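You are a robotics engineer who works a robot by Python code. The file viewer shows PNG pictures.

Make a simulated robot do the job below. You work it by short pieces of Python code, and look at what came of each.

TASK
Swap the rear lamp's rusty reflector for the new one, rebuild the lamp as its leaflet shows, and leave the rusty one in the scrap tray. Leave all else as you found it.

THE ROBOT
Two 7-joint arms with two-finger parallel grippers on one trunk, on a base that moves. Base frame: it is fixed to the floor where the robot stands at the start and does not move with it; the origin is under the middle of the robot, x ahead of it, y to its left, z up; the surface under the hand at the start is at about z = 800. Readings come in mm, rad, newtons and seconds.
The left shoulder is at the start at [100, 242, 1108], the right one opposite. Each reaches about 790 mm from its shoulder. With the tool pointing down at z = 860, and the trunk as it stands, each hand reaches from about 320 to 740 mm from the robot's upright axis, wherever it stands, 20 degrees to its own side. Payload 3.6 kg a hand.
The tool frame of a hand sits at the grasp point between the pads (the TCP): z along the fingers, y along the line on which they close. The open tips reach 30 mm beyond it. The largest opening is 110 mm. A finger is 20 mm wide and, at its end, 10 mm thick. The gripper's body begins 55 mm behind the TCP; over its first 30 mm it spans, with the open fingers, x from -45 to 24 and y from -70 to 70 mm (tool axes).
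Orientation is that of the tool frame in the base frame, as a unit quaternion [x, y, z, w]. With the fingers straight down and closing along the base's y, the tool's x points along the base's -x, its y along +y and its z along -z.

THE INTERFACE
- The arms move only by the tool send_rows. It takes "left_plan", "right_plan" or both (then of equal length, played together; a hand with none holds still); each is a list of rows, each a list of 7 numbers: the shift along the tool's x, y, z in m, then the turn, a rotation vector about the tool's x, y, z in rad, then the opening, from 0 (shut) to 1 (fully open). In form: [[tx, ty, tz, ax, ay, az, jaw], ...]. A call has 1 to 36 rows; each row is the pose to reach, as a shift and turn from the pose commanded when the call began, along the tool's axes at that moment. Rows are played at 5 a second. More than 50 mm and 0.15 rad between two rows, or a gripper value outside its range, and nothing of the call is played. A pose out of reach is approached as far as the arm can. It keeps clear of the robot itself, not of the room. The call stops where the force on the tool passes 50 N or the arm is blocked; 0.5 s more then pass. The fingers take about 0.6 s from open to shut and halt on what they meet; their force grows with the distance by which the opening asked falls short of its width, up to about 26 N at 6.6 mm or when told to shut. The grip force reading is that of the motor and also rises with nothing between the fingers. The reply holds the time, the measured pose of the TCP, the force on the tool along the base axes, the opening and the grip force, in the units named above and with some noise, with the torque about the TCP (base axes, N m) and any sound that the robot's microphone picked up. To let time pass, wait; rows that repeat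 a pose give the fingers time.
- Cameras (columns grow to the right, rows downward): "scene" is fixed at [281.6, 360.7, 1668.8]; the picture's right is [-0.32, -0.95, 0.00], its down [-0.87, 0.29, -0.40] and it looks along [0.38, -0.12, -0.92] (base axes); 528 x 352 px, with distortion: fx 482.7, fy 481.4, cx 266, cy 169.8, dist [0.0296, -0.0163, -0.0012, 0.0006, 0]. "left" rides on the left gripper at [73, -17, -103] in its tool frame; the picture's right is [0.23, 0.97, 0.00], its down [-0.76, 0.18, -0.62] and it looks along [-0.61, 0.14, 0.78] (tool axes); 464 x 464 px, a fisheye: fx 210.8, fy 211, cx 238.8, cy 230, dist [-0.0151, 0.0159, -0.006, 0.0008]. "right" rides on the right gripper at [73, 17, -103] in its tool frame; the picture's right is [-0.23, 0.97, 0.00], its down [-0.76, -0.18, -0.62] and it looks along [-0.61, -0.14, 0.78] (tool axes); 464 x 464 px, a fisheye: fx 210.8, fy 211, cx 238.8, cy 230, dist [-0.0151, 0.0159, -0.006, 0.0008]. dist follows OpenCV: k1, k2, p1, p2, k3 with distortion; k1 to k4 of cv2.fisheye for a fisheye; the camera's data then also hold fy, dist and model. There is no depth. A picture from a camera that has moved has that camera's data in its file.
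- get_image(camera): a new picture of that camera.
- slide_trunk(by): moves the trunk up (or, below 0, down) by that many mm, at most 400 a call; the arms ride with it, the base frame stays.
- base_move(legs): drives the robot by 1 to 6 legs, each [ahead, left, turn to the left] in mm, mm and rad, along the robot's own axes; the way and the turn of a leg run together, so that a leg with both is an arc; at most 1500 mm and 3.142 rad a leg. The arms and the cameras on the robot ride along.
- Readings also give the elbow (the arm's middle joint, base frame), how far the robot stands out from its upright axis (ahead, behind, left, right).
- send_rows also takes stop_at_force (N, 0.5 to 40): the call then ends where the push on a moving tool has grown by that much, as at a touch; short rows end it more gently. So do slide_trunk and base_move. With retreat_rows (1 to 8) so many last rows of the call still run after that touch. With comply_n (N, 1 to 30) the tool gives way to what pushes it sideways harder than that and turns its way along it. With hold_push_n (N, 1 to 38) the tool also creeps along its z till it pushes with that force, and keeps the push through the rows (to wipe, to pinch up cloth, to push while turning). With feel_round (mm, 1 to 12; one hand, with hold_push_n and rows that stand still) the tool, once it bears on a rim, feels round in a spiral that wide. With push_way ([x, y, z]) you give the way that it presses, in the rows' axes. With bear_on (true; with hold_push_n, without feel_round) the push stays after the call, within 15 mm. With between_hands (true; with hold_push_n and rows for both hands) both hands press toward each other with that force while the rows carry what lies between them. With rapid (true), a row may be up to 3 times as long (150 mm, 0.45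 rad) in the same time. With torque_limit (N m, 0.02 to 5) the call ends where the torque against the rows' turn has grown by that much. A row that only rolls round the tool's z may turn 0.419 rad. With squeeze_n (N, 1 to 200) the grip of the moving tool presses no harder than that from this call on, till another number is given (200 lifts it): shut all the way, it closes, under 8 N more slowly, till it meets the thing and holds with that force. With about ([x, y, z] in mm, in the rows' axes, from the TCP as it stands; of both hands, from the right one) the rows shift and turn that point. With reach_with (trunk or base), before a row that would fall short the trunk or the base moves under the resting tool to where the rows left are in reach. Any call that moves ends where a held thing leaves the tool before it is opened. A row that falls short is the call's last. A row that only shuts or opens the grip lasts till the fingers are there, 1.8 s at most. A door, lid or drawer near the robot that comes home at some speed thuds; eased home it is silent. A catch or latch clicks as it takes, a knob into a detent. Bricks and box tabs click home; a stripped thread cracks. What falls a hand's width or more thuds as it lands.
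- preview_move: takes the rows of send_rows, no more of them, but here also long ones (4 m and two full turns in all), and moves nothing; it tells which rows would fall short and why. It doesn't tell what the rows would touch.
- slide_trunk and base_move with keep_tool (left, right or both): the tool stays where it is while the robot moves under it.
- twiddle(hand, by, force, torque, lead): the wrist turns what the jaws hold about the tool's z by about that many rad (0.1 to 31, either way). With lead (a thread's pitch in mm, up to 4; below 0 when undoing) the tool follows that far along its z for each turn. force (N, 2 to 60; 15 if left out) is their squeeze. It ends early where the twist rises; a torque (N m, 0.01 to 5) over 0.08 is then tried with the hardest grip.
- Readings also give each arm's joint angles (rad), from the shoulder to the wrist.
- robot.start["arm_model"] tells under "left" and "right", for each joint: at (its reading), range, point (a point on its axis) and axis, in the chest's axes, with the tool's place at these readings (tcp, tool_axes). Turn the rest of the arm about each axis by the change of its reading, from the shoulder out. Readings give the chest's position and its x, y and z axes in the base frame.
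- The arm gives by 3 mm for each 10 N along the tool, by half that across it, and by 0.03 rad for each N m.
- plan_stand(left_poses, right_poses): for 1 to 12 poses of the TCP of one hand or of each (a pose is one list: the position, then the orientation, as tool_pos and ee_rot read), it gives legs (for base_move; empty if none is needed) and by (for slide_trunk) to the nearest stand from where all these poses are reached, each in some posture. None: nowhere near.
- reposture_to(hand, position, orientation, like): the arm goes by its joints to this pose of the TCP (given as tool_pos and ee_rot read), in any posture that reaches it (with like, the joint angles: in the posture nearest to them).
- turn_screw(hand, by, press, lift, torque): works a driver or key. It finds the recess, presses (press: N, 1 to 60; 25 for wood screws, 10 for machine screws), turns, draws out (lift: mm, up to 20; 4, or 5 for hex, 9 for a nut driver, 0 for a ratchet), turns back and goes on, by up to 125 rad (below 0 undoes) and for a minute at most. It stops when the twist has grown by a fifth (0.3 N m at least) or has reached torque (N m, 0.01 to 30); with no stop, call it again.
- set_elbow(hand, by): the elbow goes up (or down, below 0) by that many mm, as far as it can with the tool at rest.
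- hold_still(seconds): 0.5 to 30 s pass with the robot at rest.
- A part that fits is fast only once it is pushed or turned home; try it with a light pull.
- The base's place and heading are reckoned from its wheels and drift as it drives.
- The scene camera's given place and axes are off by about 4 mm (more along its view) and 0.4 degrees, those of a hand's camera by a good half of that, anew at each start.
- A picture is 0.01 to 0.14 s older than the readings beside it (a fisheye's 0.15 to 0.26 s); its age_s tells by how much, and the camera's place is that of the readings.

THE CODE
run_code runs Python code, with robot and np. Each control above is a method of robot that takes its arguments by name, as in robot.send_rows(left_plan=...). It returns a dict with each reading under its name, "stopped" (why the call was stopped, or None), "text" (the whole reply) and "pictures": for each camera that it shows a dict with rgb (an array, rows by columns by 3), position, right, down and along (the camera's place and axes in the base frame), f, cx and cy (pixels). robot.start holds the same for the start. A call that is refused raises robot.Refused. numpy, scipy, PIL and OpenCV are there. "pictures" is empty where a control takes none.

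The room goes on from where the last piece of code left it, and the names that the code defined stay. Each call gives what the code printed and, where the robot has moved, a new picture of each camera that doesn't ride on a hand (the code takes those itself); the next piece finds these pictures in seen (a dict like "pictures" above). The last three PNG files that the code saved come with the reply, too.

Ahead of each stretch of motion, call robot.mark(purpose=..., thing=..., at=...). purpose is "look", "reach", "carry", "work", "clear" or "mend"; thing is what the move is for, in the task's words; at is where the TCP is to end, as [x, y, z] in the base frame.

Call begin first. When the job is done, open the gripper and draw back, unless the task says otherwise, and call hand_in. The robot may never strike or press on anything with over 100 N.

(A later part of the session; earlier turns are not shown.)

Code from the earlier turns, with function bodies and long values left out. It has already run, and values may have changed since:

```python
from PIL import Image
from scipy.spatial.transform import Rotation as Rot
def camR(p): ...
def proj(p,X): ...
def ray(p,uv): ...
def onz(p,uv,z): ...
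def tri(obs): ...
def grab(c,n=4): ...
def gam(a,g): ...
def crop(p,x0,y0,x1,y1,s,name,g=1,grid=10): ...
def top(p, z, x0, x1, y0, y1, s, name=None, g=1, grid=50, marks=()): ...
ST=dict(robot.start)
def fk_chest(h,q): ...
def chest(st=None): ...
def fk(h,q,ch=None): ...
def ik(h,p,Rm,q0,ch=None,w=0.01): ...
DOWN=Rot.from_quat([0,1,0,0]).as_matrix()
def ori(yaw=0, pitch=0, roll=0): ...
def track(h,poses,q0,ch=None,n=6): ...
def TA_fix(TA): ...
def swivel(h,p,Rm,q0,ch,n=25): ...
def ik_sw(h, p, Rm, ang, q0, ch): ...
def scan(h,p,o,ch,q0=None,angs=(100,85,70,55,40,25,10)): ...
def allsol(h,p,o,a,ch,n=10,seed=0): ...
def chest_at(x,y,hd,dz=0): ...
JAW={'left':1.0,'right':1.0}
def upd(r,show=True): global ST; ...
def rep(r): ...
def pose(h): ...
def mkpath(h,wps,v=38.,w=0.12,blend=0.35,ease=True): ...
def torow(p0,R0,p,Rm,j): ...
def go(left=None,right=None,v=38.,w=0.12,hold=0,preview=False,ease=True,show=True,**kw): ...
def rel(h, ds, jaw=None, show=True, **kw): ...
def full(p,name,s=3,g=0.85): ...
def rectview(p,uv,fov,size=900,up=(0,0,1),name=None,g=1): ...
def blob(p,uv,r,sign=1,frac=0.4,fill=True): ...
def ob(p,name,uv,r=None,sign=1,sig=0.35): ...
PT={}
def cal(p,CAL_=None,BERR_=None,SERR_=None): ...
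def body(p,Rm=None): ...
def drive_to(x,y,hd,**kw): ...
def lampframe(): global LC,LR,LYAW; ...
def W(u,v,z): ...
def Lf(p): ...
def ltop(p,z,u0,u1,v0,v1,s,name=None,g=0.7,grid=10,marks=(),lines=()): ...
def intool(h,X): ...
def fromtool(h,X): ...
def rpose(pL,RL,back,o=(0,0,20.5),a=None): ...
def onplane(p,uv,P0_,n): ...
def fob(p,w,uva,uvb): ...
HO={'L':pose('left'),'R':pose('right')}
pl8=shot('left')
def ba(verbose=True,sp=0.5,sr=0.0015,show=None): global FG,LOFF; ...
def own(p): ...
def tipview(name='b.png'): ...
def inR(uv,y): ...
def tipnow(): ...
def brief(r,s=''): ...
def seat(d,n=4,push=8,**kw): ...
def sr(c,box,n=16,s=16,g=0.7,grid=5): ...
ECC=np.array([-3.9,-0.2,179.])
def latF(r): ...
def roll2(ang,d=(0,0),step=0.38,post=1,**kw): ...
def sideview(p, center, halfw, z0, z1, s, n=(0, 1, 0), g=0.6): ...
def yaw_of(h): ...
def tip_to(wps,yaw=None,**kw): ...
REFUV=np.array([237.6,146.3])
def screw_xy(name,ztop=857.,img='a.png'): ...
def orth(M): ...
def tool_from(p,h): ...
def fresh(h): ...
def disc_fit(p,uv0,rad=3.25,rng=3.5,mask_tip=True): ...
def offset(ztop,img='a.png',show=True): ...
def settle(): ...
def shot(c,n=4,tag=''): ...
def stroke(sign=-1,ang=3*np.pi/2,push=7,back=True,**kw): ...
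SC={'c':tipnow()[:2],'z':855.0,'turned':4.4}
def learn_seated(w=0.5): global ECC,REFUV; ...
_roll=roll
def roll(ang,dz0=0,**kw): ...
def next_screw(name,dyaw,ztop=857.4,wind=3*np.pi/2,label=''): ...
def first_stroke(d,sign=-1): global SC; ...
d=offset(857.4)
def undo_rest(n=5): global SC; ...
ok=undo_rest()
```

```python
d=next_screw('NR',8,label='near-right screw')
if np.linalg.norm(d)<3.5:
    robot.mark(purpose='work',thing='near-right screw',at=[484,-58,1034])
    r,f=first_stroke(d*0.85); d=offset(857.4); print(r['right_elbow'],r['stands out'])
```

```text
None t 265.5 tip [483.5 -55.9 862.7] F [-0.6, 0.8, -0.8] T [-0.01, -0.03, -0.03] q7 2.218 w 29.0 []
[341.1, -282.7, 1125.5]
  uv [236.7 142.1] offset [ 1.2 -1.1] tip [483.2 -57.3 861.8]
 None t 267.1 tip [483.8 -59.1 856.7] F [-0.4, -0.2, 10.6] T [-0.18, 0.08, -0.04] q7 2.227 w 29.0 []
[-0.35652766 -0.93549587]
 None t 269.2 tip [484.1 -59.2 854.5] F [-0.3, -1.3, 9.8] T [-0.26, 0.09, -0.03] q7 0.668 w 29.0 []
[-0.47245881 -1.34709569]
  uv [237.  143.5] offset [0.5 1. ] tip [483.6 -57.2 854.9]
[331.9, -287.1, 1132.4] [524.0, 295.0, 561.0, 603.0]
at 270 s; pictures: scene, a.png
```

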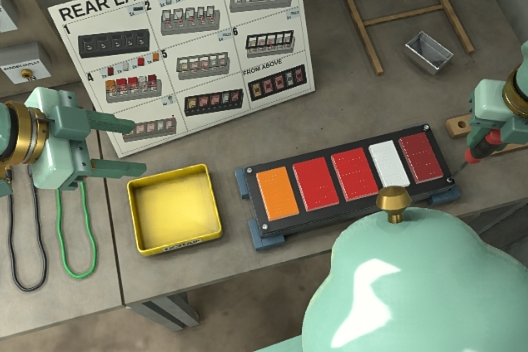

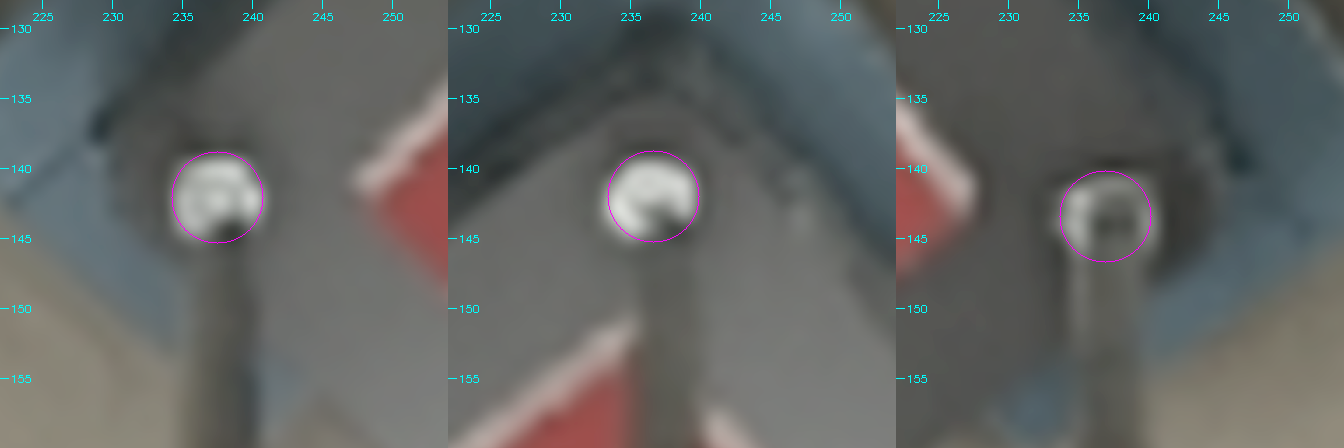

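```python
ok=undo_rest(); print(ok,ST['right_elbow'],ST['stands out'],ECC,REFUV)
p=shot('right'); crop(p,190,125,290,275,7,'b.png',g=.7)
```

```text
None t 272.2 tip [486. -57. 855.] F [-0.4, -1.1, 6.2] T [-0.05, -0.09, -0.02] q7 -2.403 w 29.0 []
[ 0.46963811 -0.34250081] [237.8        143.16666667]
 hang [484.4 -56.4 862.3] vis [-0.2 -0.5] read [-0.3 -1.3] -> seat [484.9 -56.8 855.2] Fz 6.1 lat [-1.  -0.2]
   end [483.8 -57.  855.6] Tz -0.03 lat [-0.1  0.5] uv [237.6 143.2] q7 -2.423 turned 9.4 t 280.0 None
 hang [485.2 -57.3 863.9] vis [-0.3  0.6] read [-1.2 -0.3] -> seat [483.8 -58.2 856.3] Fz 7.9 lat [ 0.4 -0.5]
   end [486.5 -56.6 857.4] Tz -0.03 lat [ 0.2 -0.1] uv [237.6 143.1] q7 -2.417 turned 14.1 t 288.0 None
 hang [484.1 -58.5 865.4] vis [ 0.8 -0.1] read [-0.   0.9] -> seat [484.1 -57.7 856.5] Fz 4.7 lat [-0.6 -0.3]
   end [485.6 -57.1 856.8] Tz 0.01 lat [0.5 0.3] uv [237.6 142.3] q7 -2.421 turned 18.8 t 296.0 None
 hang [484.  -57.4 864.9] vis [ 0.2 -0.8] read [ 0.6 -0.3] -> seat [484.7 -58.4 857.8] Fz 6.2 lat [-0.7 -0.2]
   end [485.7 -57.4 857.8] Tz 0.03 lat [0.2 0.7] uv [237.6 142.3] q7 -2.429 turned 23.5 t 303.8 None
 hang [483.5 -56.9 866.6] vis [ 0.7 -0.3] read [ 0.9 -0.4] -> seat [484.9 -58.2 859. ] Fz 8.4 lat [-0.7 -0.1]
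   end [483.6 -57.9 857. ] Tz 0.0 lat [-0.2  0.1] uv [237.6 142. ] q7 -2.429 turned 28.3 t 311.6 None
True [328.1, -289.1, 1140.0] [523.0, 295.0, 560.0, 604.0] [  2.21610069   1.25268204 179.        ] [237.8  142.25]
at 312 s; pictures: scene, a.png, b.png
```

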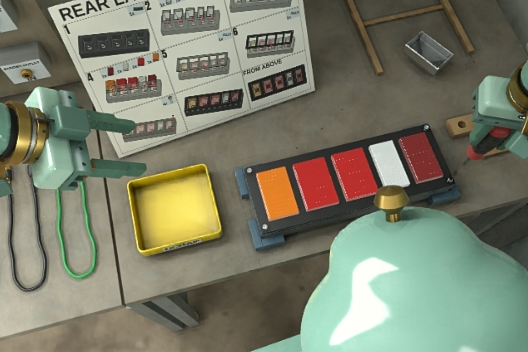

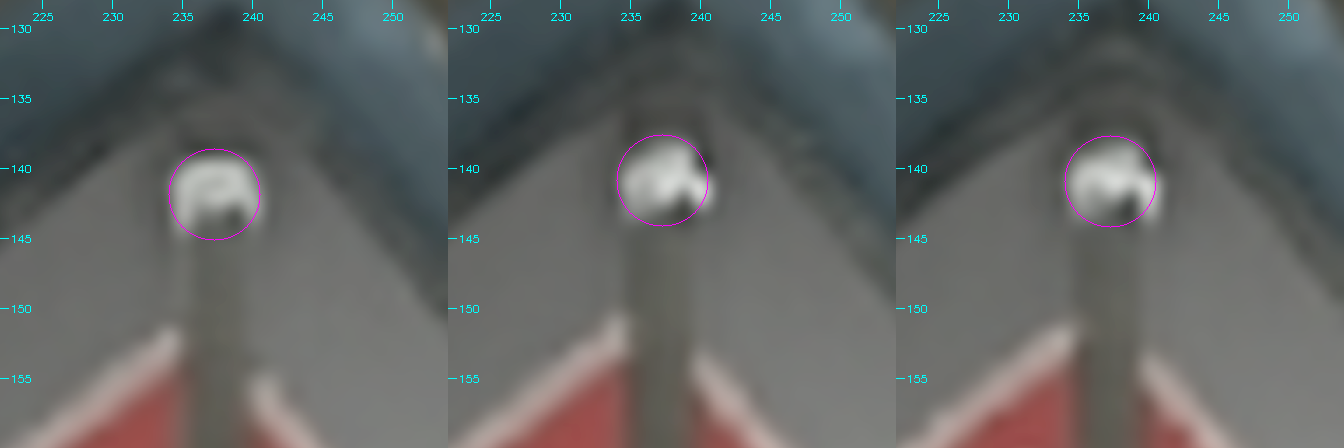

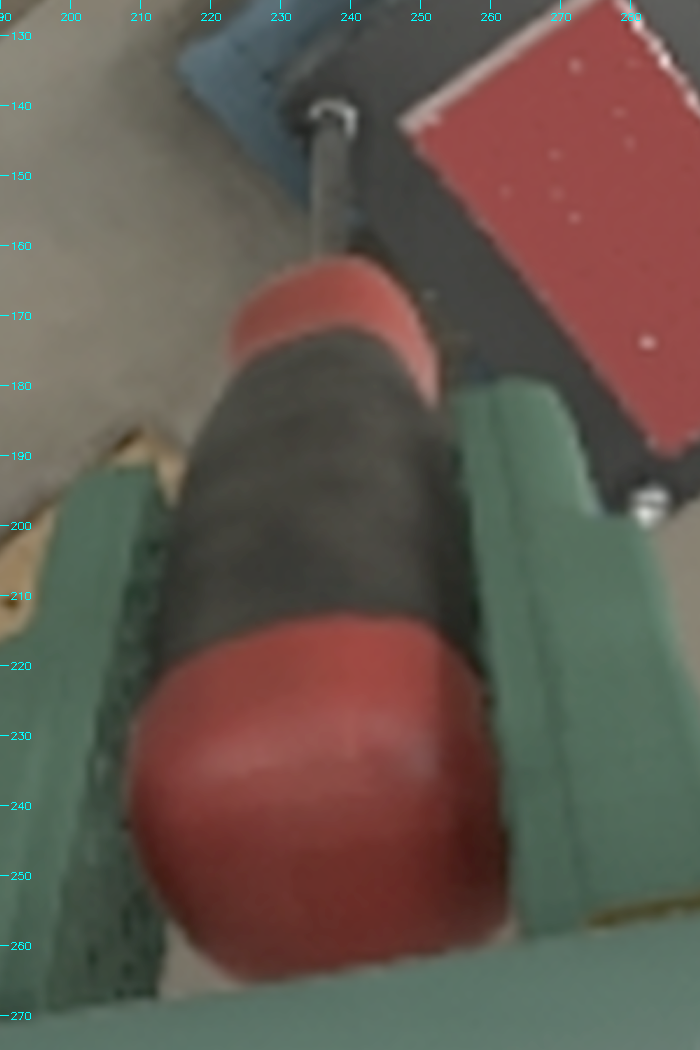

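```python
pRh,RRh=HO['R']; pLh,RLh=HO['L']
pRh2=pRh+np.array([2.0,0,0])
robot.mark(purpose='carry',thing='screwdriver',at=pRh2.round().tolist())
p0,R0=pose('right')
r=go(right=[(p0+[0,0,28],R0,0,20),([530,160,1075],ori(-12)),([585,300,1080],Rot.from_rotvec([0.45,0,0]).as_matrix()@DOWN),(pRh2,RRh)])
pa=shot('left'); pb=shot('scene')
crop(pa,200,35,300,260,6,'a.png',g=.8)
q=cal(pa); pp,Rr=pose('right')
print(proj(q,fromtool('right',[[2.2,1,179],[0,0,60]])), proj(cal(pl8),pl8['tool'][0]))
print(intool('left',fromtool('right',[[2.2,1,179],[-0.8,0,57]])).round(1))
```

```text
stopped: None t 315.9
  left [600.4, 456.2, 1107.1] F [1.2, 0.3, -1.2] T [0.03, -0.01, -0.01] w 55.3 0.0 q [1.42, 0.93, -0.58, 1.87, 2.7, -2.0, 0.12] elb [428.8, 732.4, 1053.2]
  right [600.1, 344.0, 1072.4] F [-0.7, 0.0, -0.3] T [-0.02, -0.01, 0.04] w 29.0 26.4 q [1.6, 0.2, -1.0, 1.73, -2.08, 1.62, -2.17] elb [538.0, -30.4, 1059.6]
  > right joints allow a turn about the tool's z of: [5.585, -0.873]
[[266.85216052  44.74794754]
 [239.89942942 155.88577484]] [237.2978268  216.77793533]
[[123.8  -1.7 103.8]
 [  1.8   1.8 103.3]]
at 316 s; pictures: scene, a.png
```

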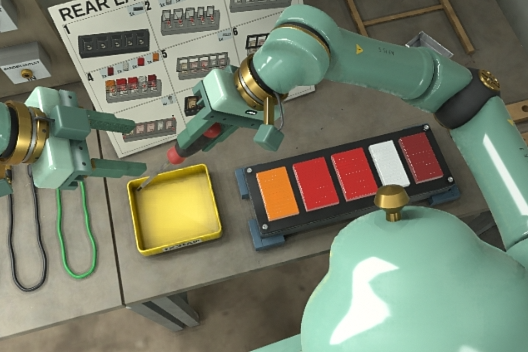

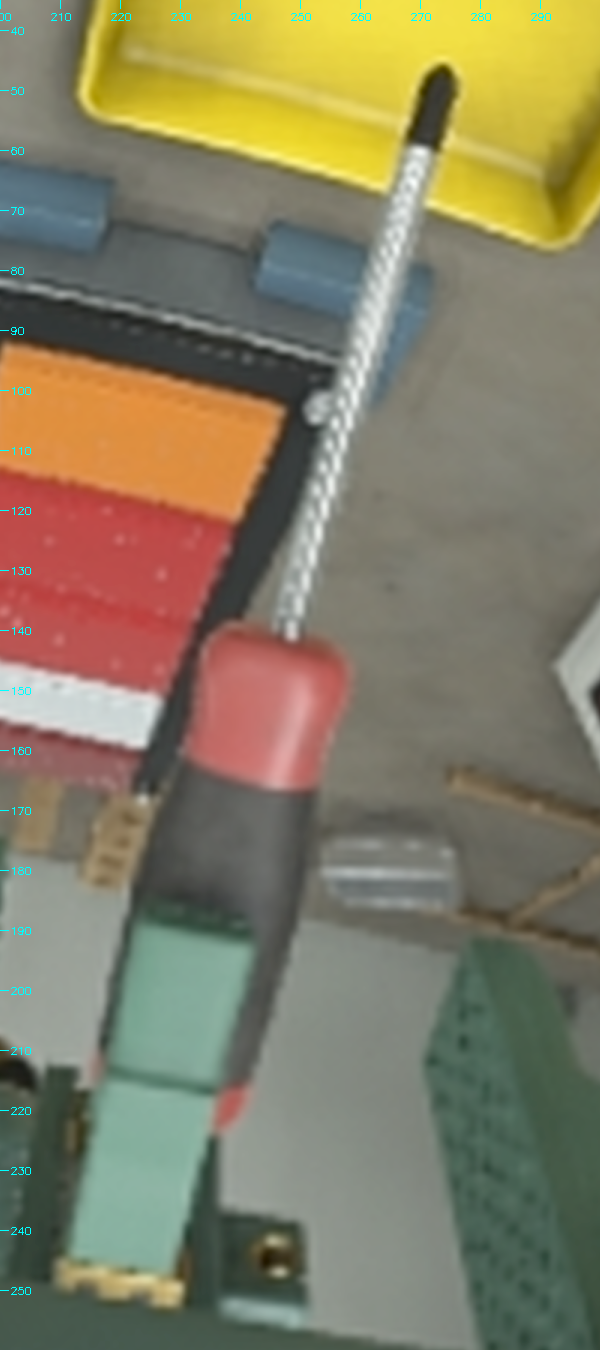

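```python
pL,RL=pose('left'); q=own(pa); q8=own(pl8)
def inL(q,uv,z,tool): tp,tR=tool; return (onplane(q,uv,tp+z*tR[:,2],tR[:,2])-tp)@tR
A=inL(q,(245.3,148),103.3,pa['tool']); A8=inL(q8,(239.4,152),100.5,pl8['tool']); B=inL(q,(273.6,45.6),103.8,pa['tool']); B8=inL(q8,(266.4,46.8),100.5,pl8['tool'])
print(A.round(1),A8.round(1),B.round(1),B8.round(1))
dl=A-A8; tg=pL+RL@np.array([dl[0],dl[1],82.8])
robot.mark(purpose='reach',thing='screwdriver',at=tg.round().tolist())
r=go(left=[(tg,RL,0.42)],v=28,hold=1)
r=rel('left',[[0,0,0]],jaw=0)
HO2={'L':pose('left'),'R':pose('right')}
pa=shot('left'); crop(pa,200,15,300,265,5,'a.png',g=.8)
```

```text
[ 15.2   4.3 103.3] [ 10.4  -0.8 100.5] [125.2   4.5 103.8] [121.1  -1.8 100.5]
stopped: None t 317.8
  left [603.6, 400.9, 1045.4] F [-0.2, 0.2, -0.5] T [0.02, 0.04, -0.01] w 46.8 0.0 q [1.26, 0.81, -0.61, 1.97, 2.44, -1.86, 0.09] elb [440.1, 708.0, 1010.5]
  right [600.0, 344.2, 1072.5] F [-0.4, 0.6, -1.7] T [-0.01, 0.02, 0.02] w 29.0 26.2 q [1.6, 0.2, -1.0, 1.73, -2.08, 1.62, -2.17] elb [538.0, -30.4, 1059.6]
  > left joints allow a turn about the tool's z of: [3.84, -3.665]
stopped: None t 318.7
  left [603.6, 401.4, 1045.6] F [0.2, -1.3, -0.1] T [-0.01, -0.03, 0.02] w 26.6 25.7 q [1.26, 0.81, -0.61, 1.97, 2.44, -1.86, 0.09] elb [440.1, 708.0, 1010.5]
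  right [601.1, 343.5, 1071.6] F [-0.8, 2.1, -1.4] T [-0.05, 0.02, 0.03] w 29.0 25.9 q [1.6, 0.2, -1.0, 1.73, -2.08, 1.62, -2.17] elb [538.0, -30.4, 1059.6]
  > left joints allow a turn about the tool's z of: [3.84, -3.665]
at 319 s; pictures: scene, a.png
```

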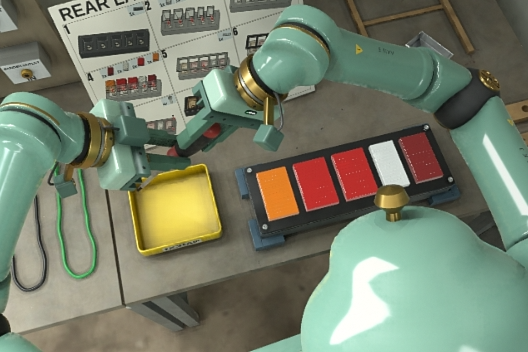

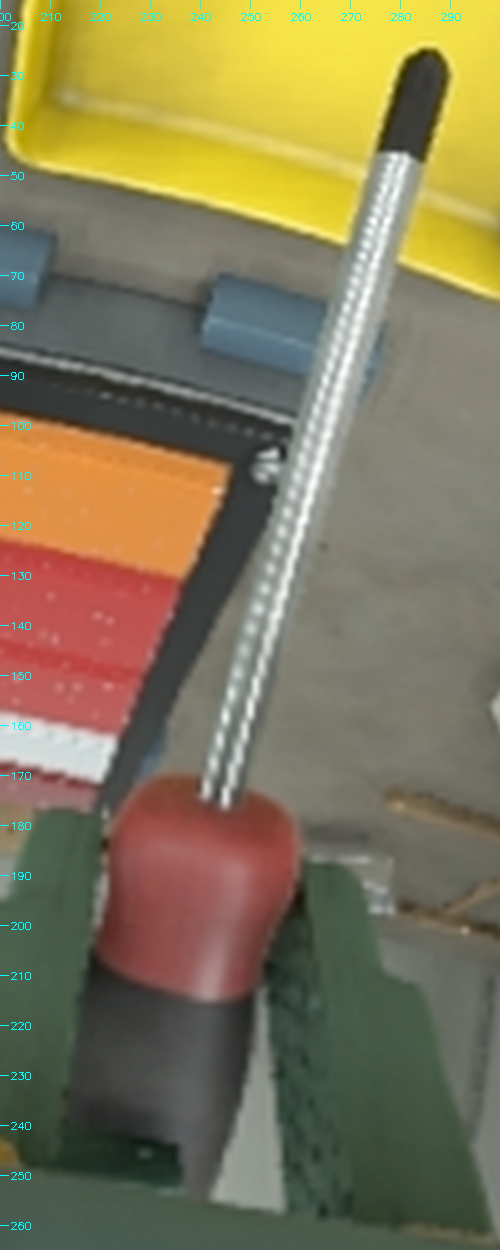

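```python
pR,RR=pose('right'); pL,RL=pose('left')
robot.mark(purpose='clear',thing='screwdriver',at=(pR-75*RR[:,2]).round().tolist())
r=go(right=[(pR,RR,0.45),(pR-75*RR[:,2],RR,0.45)],ease=False,v=30,show=False)
RY=ori(LYAW)
tg=np.r_[PT['NL'][:2],0]+LR@[-3.5,0,905]
robot.mark(purpose='reach',thing='near-left screw',at=tg.round().tolist())
r=go(left=[([595,520,1030],RL),([590,530,985],RL)],right=[([540,265,1060],Rot.from_rotvec([0.35,0,0]).as_matrix()@DOWN,0.3),(tg+[0,0,40],RY,0.17),(tg,RY,0.17)])
pa=shot('right',6); pb=shot('left',6); full(pa,'a.png',g=.7); full(pb,'b.png',g=.7)
```

```text
stopped: None t 323.1
  left [590.6, 531.0, 984.9] F [0.6, -0.5, -0.4] T [-0.01, -0.01, 0.01] w 26.6 26.0 q [0.89, 1.11, -0.36, 1.9, 2.59, -1.89, -0.32] elb [344.0, 767.8, 1005.8]
  right [501.1, 284.8, 903.7] F [0.2, -0.6, 0.6] T [-0.01, -0.03, 0.02] w 19.6 0.1 q [1.72, 0.12, -1.54, 1.95, -2.29, 1.98, -1.9] elb [545.7, -0.8, 1084.0]
  > left joints allow a turn about the tool's z of: [3.316, -3.665]
  > right joints allow a turn about the tool's z of: [5.236, -1.222]
at 324 s; pictures: scene, a.png, b.png
```

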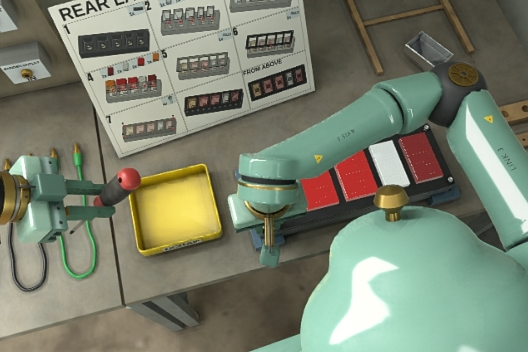

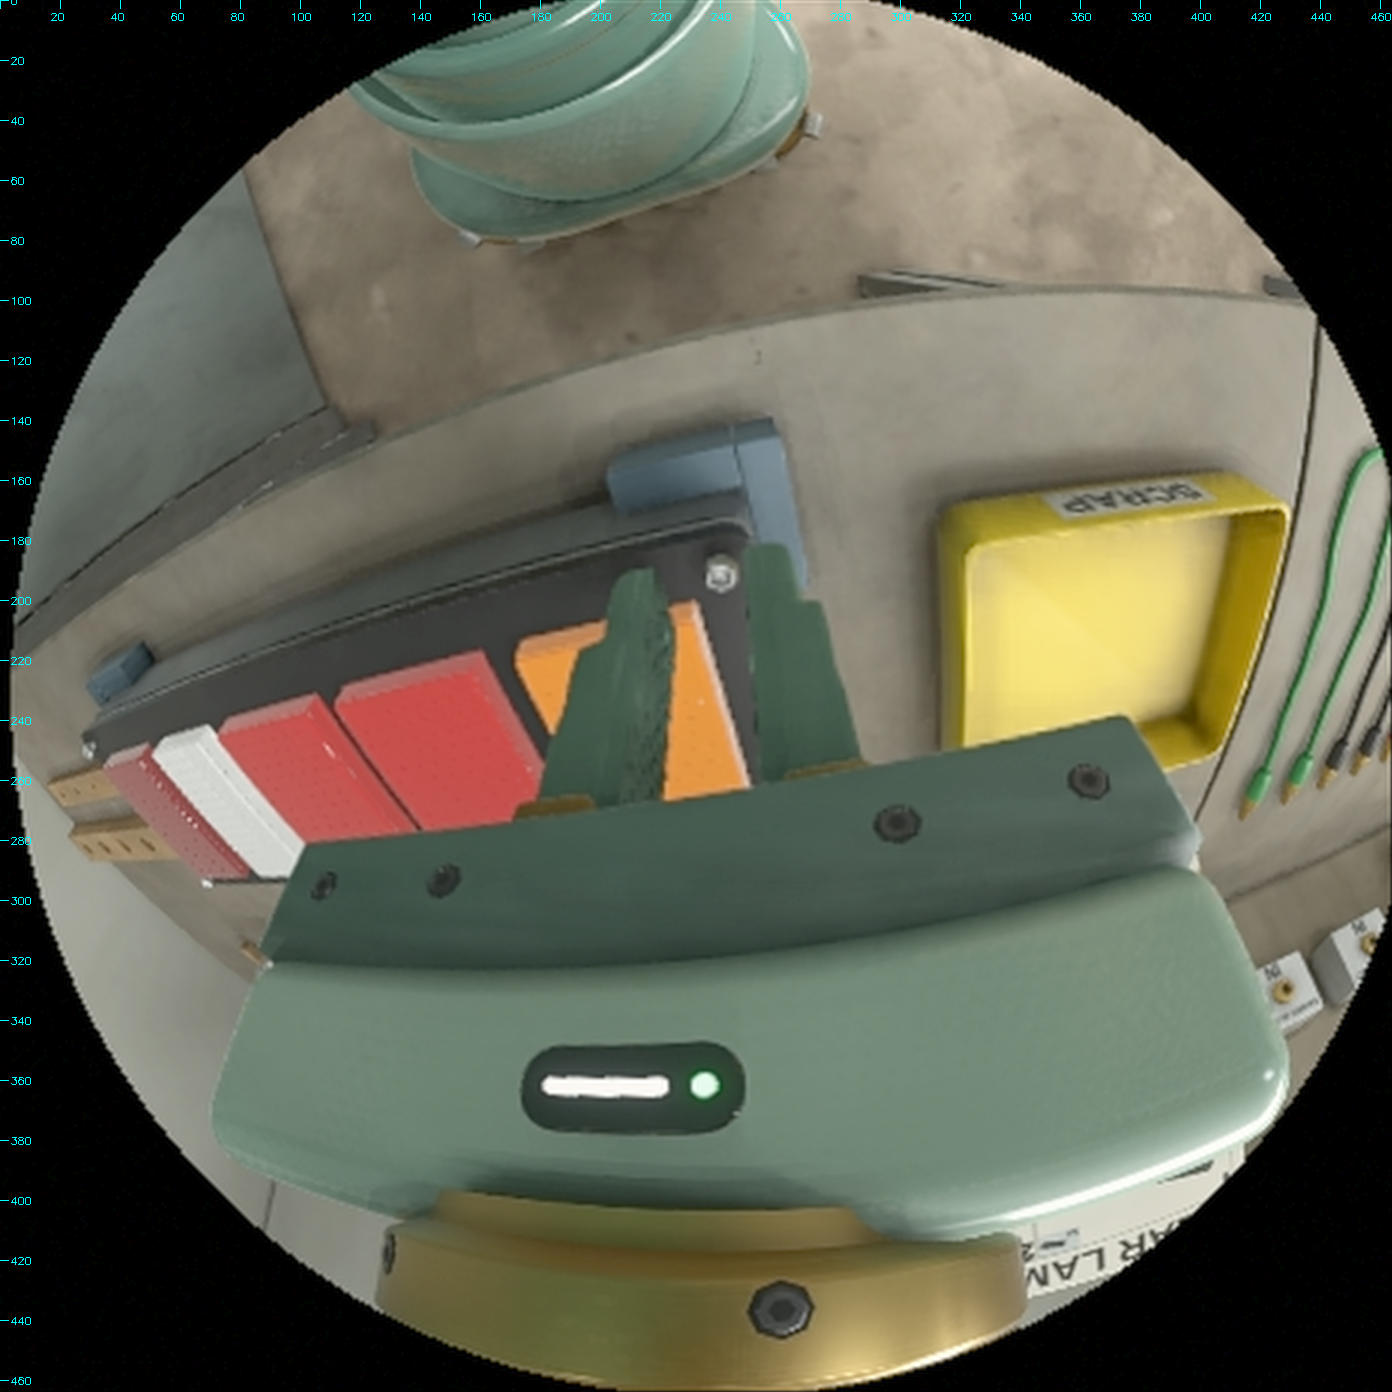

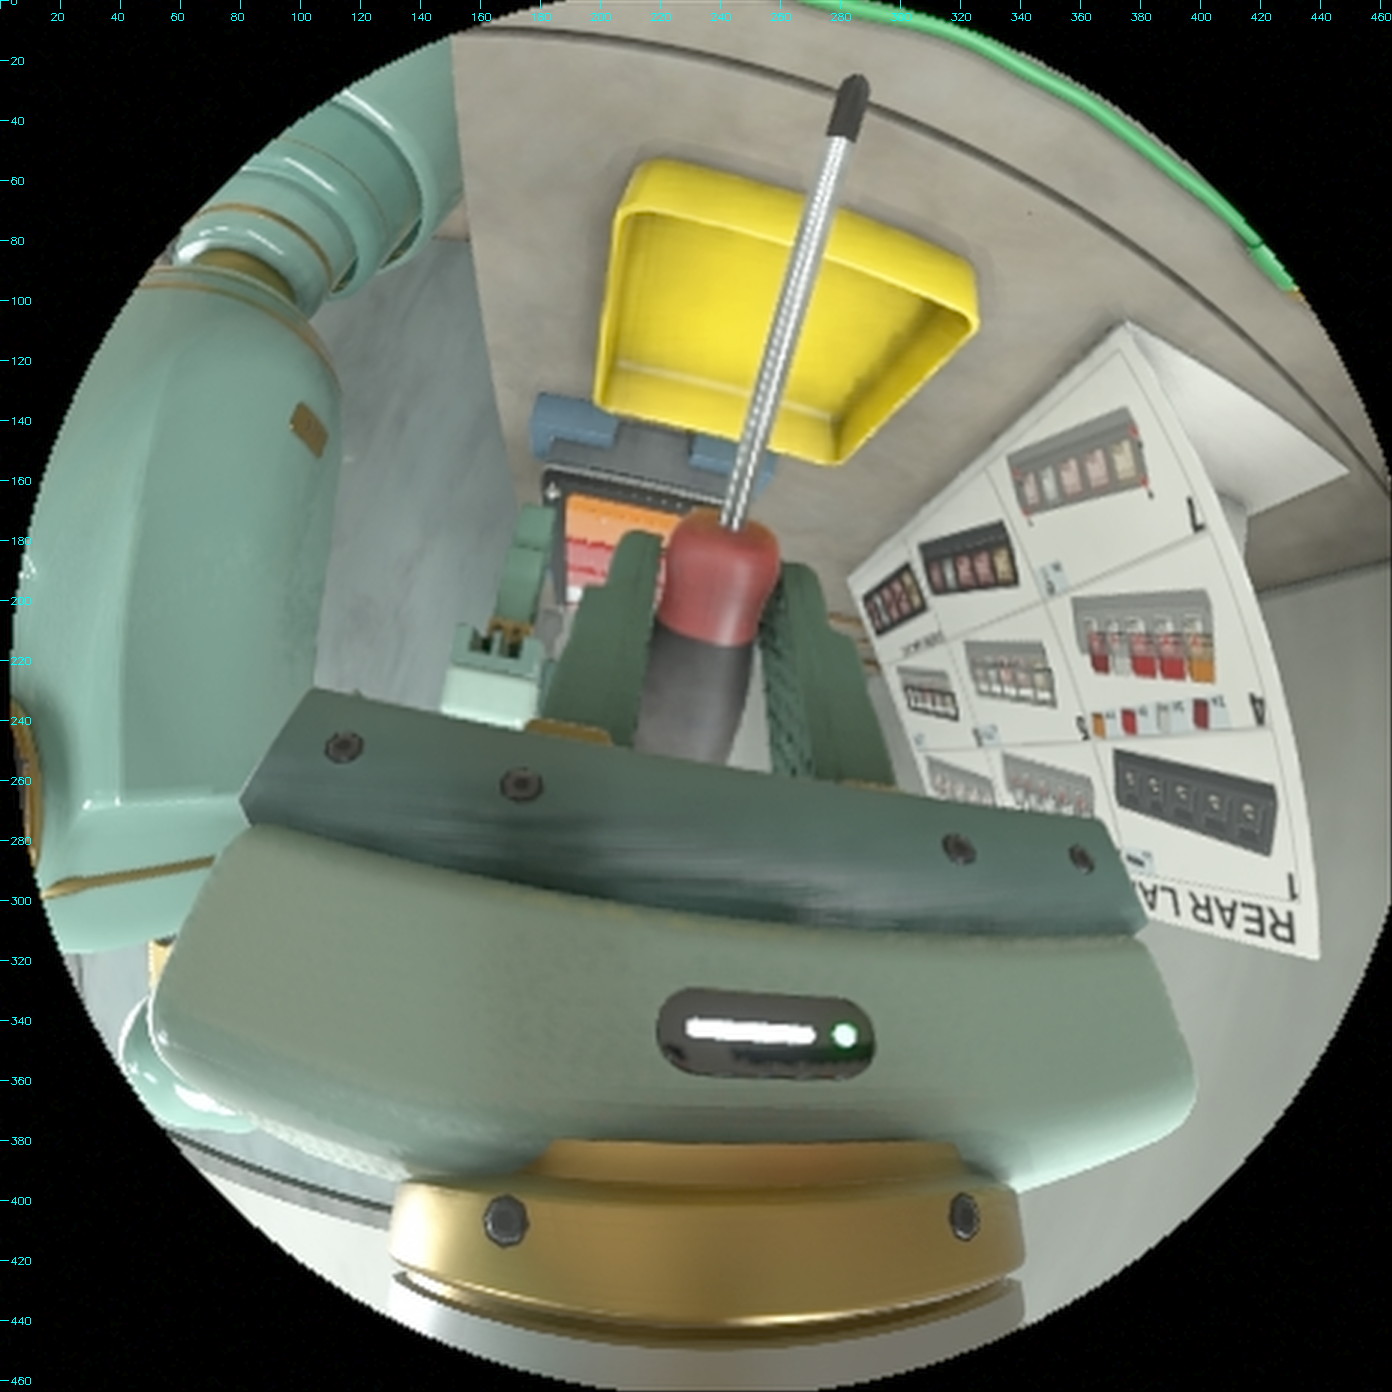

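```python
crop(pa,195,150,275,215,18,'a.png',g=.55,grid=5)
uv=blob(pa,(240.3,191.5),8); X=onz(own(pa),uv,859.3); print(uv,X.round(1),intool('right',X).round(1),pose('right')[0])
crop(pb,170,130,240,190,18,'b.png',g=.6,grid=5)
```

```text
[240.36188776 192.32270408] [505.8 287.7 859.3] [-3.8  2.3 43.8] [501.66 285.57 903.06]
at 324 s; pictures: a.png, b.png
```

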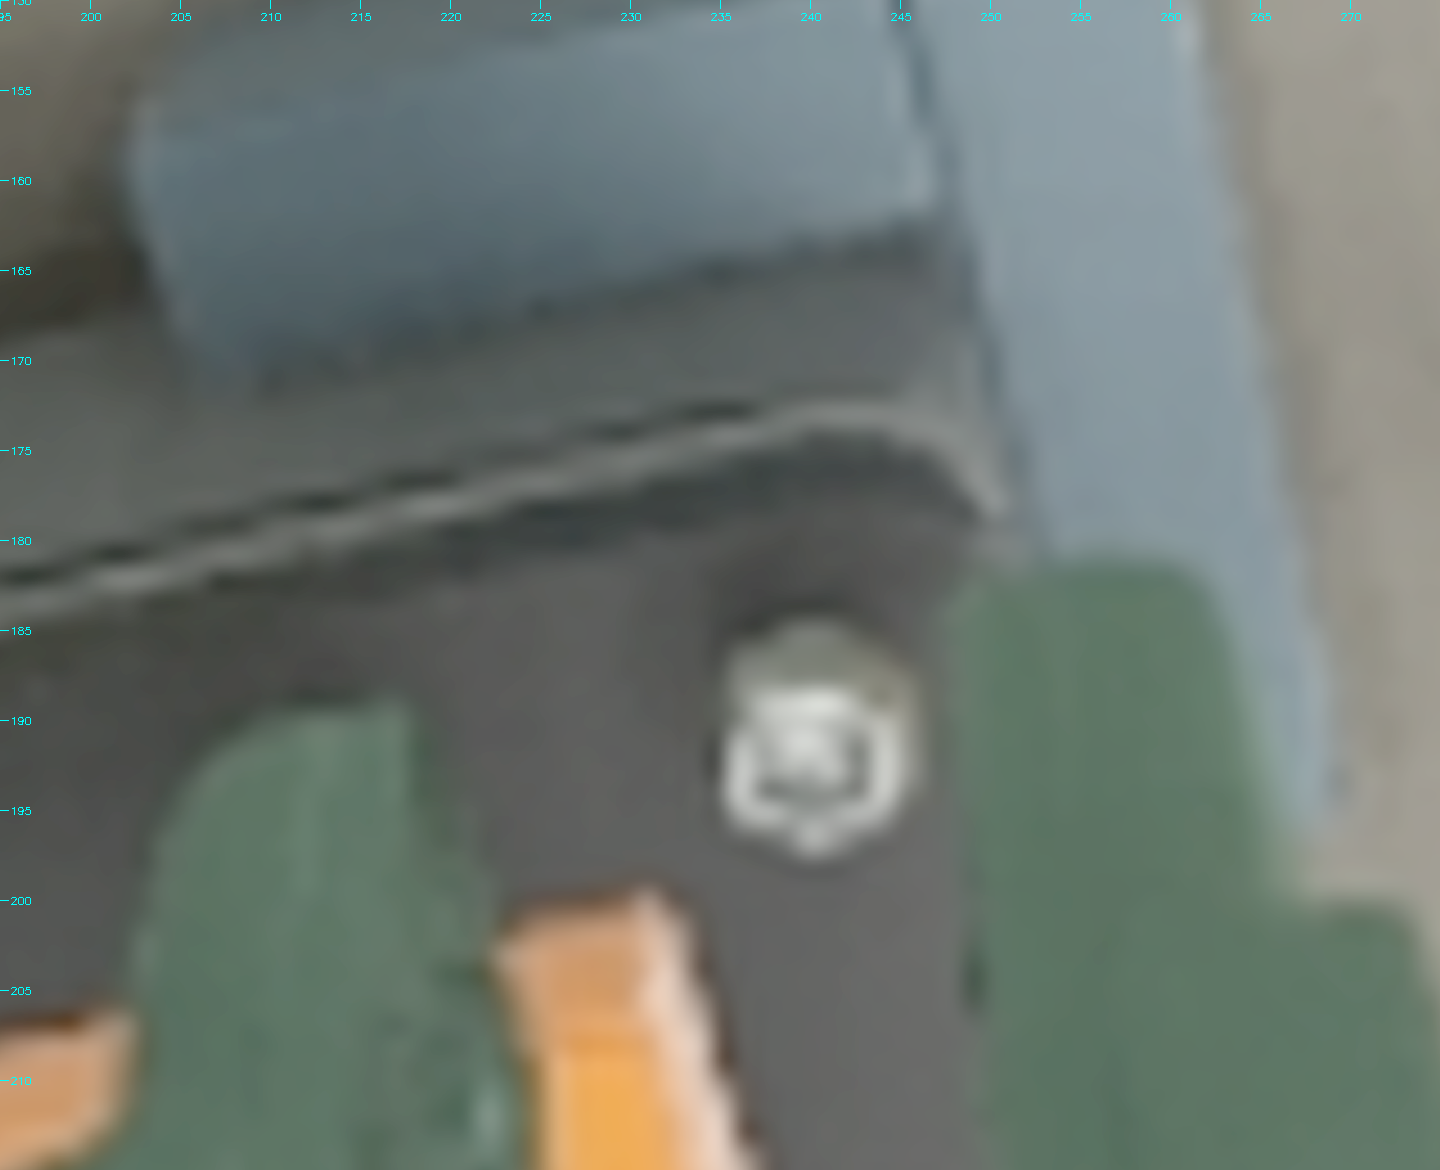

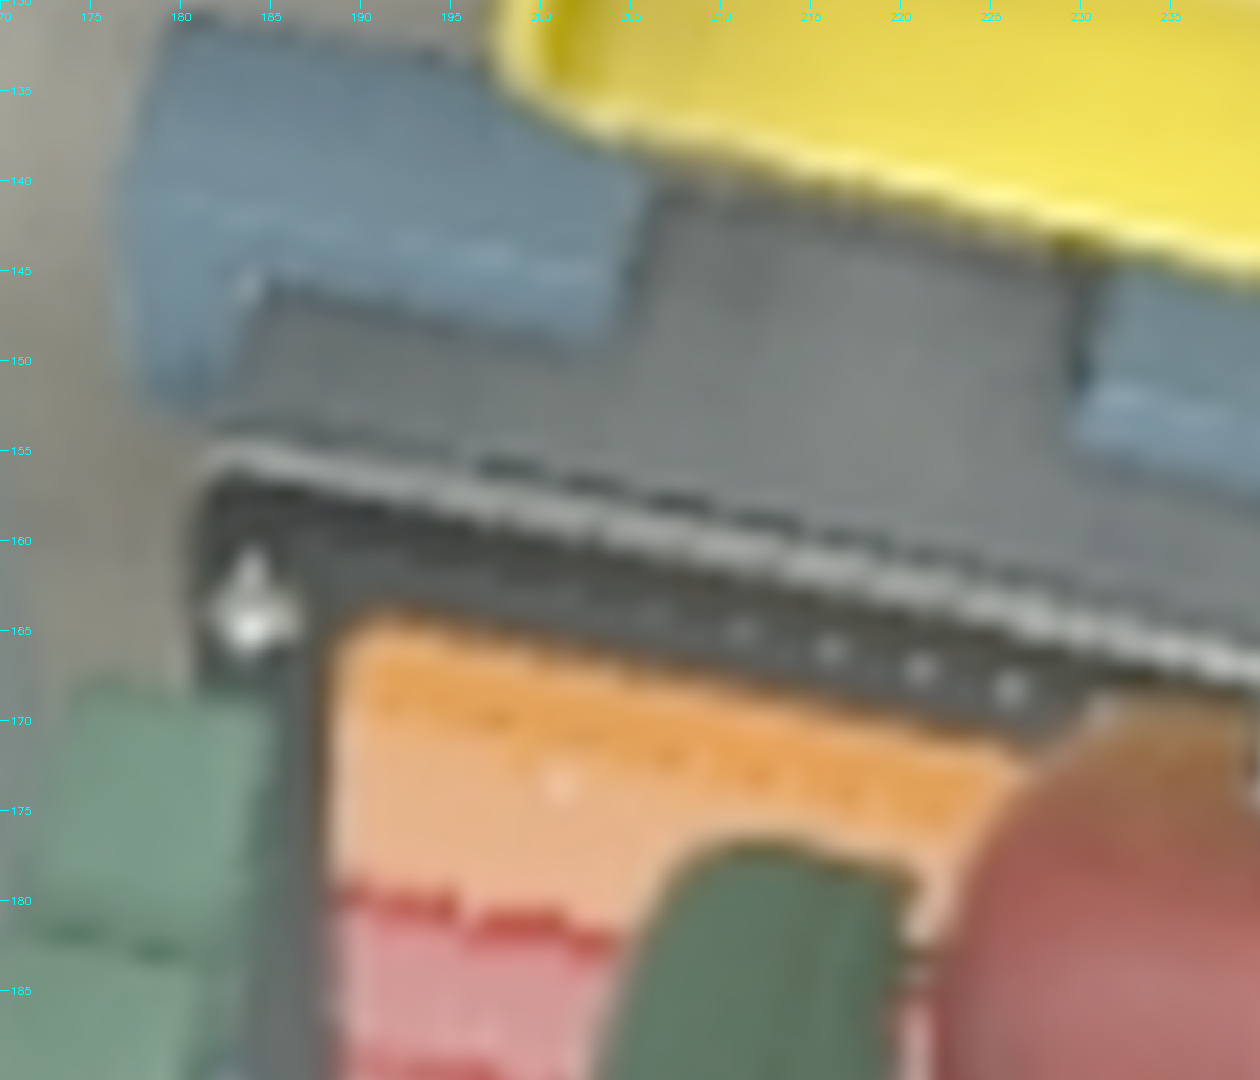

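```python
lampframe(); print(LC,LYAW)
q=cal(pb); n=LR[:,1]
for nm,uv,v in [('gasket bottom',(210,158.7),181),('gasket top',(209.7,161),181),('bezel top',(209,164.6),181),('jig top',(195,147.7),181.5),('lens foot',(205,167),163),('lens top',(204.3,171.5),163),('head bottom',(184,162.8),176),('head top',(183.7,166.3),172.5)]:
    print(nm,Lf(onplane(q,uv,W(0,v,0),n)).round(1))
q=cal(pa); n=LR[:,0]
for nm,uv,u in [('gasket bottom',(225,175.8),-63.5),('gasket top',(225.3,177.3),-63.5),('bezel top',(226,180.7),-63.5),('lens foot',(227,200.3),-45),('lens top',(228,208),-45),('head bottom',(240,184.5),-59),('head top',(240,188.3),-58.5)]:
    print(nm,Lf(onplane(q,uv,W(u,0,0),n)).round(1))
```

```text
[549.41098214 110.96455234   0.        ] -3.57815077424724
gasket bottom [ -8.  181.  839.8]
gasket top [ -7.6 181.  844.6]
bezel top [ -7.4 181.  852.2]
jig top [-40.8 181.5 823.2]
lens foot [-13.9 163.  851.2]
lens top [-13.3 163.  860.8]
head bottom [-54.4 176.  856.1]
head top [-53.7 172.5 861.9]
gasket bottom [-63.5 162.6 840.7]
gasket top [-63.5 163.  844.1]
bezel top [-63.5 164.  851.3]
lens foot [-45.  159.8 850.5]
lens top [-45.  161.2 863.1]
head bottom [-59.  174.5 854.4]
head top [-58.5 174.3 860. ]
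at 324 s; pictures: none, as the robot has not moved
```

```python
def tmove(h,d,jaw=None,n=2,hold=0,show=False,**kw):
    # shift in tool axes (mm)
    j=JAW[h] if jaw is None else jaw
    rows=[[*(np.array(d,float)*(i+1)/n/1000).tolist(),0,0,0,j] for i in range(n)]; rows+=[rows[-1]]*hold
    JAW[h]=j; return upd(robot.send_rows(**{h+'_plan':rows},**kw),show)
def b1(r,h='right',s=''): print(s,r['stopped'],'t',r['time_s'],r[h+'_tool_pos'],'F',r[h+'_contact_force'],'T',r[h+'_ft_torque'],'w',r[h+'_gripper_width'],r[h+'_gripper_force'],[l for l in r['text'].split('\n') if not l.startswith(('time_s','left_','right_','right joints','left joints','trunk travel','robot x','stands out','chest'))])
robot.mark(purpose='reach',thing='near-left screw',at=[502,287,884])
r=rel('right',[[0,2.0,-8],[0,2.0,-18.7],[0,2.0,-18.7]],show=False); b1(r)
r=rel('right',[[0,0,0]],jaw=0,show=False); b1(r)
g1=shot('right',6)
robot.mark(purpose='carry',thing='near-left screw',at=[502,287,905])
r=rel('right',[[0,0,3],[0,0,8],[0,0,14],[0,0,20]],show=False,stop_at_force=6); b1(r)
g2=shot('right',6); gl=shot('left',6)
Image.fromarray(np.hstack([crop(g1,215,165,265,225,14,None,g=.6,grid=5),crop(g2,215,165,265,225,14,None,g=.6,grid=5)])).save('a.png'); crop(gl,165,145,205,195,18,'b.png',g=.6,grid=5)
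```

```text
None t 324.4 [502.3, 286.6, 885.2] F [0.3, -0.5, 0.6] T [0.0, 0.0, -0.01] w 19.6 0.0 []
 None t 325.0 [501.8, 286.3, 885.4] F [0.4, 0.1, 0.4] T [0.01, -0.03, -0.02] w 8.0 25.8 []
 stopped in row 3 (right hand): the force on the tool changed by as much as was asked; the commanded pose now lies on the row's line, as far along as the tool got t 326.5 [502.0, 286.6, 885.5] F [0.1, -1.4, -0.4] T [-0.02, -0.02, 0.0] w 8.0 26.4 ["stopped in row 3 (right hand): the force on the tool changed by as much as was asked; the commanded pose now lies on the row's line, as far along as the tool got"]
at 327 s; pictures: scene, a.png, b.png
```

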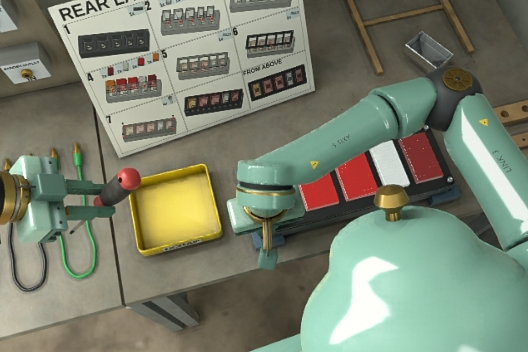

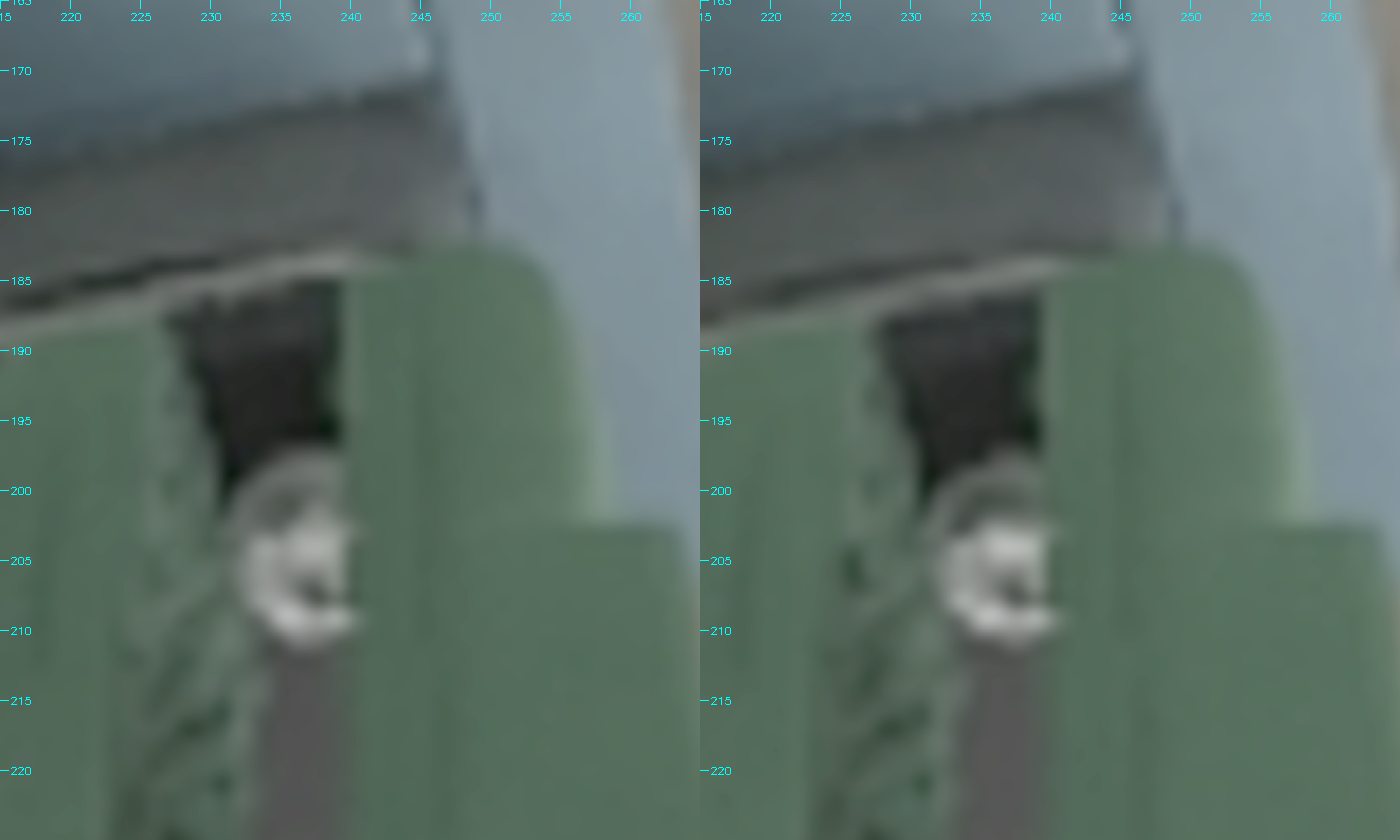

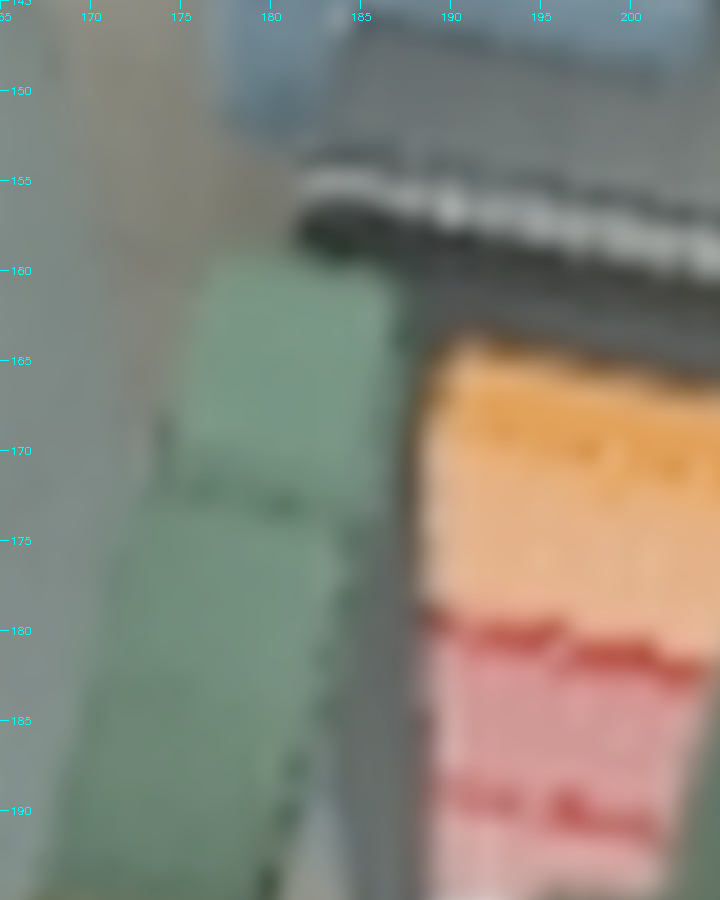

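```python
def fstroke(ab,back=1.6,fwd=1.6,pull=1.5,down=0.0,opn=0.125,show=True):
    # ab: screw axis in tool axes; open, wind back, shut, turn while pulling
    rows=[[0,0,down/1000,0,0,0,opn]]
    n=int(np.ceil(abs(back)/0.41)); rows+=[[0,0,down/1000,0,0,back*(i+1)/n,opn] for i in range(n)]
    rows+=[[0,0,down/1000,0,0,back,0]]
    n=int(np.ceil(abs(fwd)/0.41)); rows+=[[0,0,(down-pull*min(1,(i+1)/2))/1000,0,0,back-fwd*(i+1)/n,0] for i in range(n)]
    rows+=[rows[-1]]*2
    JAW['right']=0; r=upd(robot.send_rows(right_plan=rows,about=list(ab)),False)
    if show: b1(r)
    return r
X=onplane(own(g2),(236.7,206),fromtool('right',[0,0,25]),pose('right')[1][:,2]); print(intool('right',X),yaw_of('right'))
AB=[-3.8,0,28]
robot.mark(purpose='work',thing='near-left screw',at=[502,287,885])
r=fstroke(AB,1.6,1.6,pull=1.5)
g2=shot('right',6); crop(g2,215,165,265,225,14,'a.png',g=.6,grid=5)
```

```text
[-4.10840646 -0.54469678 25.        ] -3.7030550386890178
 None t 330.4 [501.3, 287.3, 886.9] F [0.5, 0.1, 0.1] T [0.02, -0.03, -0.01] w 8.0 25.8 []
at 331 s; pictures: scene, a.png
```

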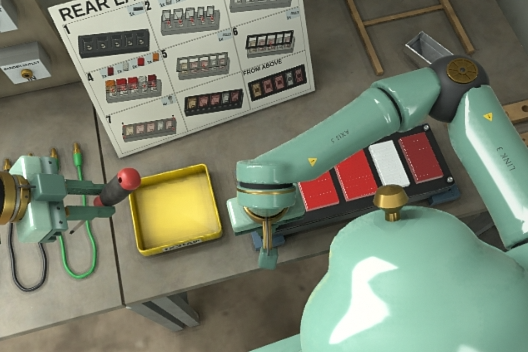

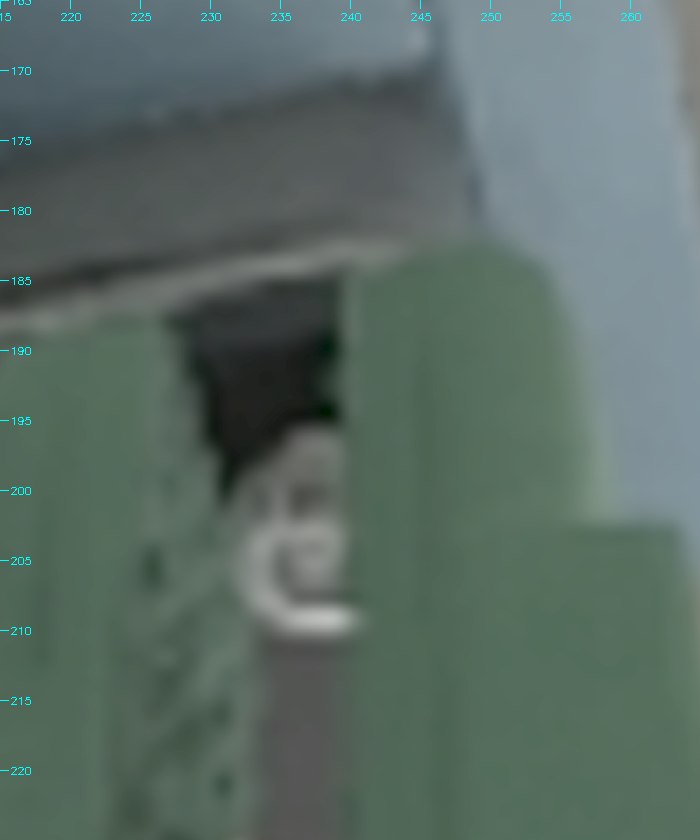

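```python
robot.mark(purpose='carry',thing='near-left screw',at=[502,287,905])
r=rel('right',[[0,0,2],[0,0,5],[0,0,9],[0,0,14],[0,0,20]],show=False,stop_at_force=6); b1(r)
g2=shot('right',6); gl=shot('left',6)
crop(g2,215,165,265,225,14,'a.png',g=.6,grid=5); crop(gl,165,145,205,195,18,'b.png',g=.6,grid=5)
```

```text
None t 332.4 [502.9, 287.6, 907.9] F [0.5, -1.2, -0.5] T [-0.02, -0.01, 0.03] w 8.0 26.2 []
at 333 s; pictures: scene, a.png, b.png
```

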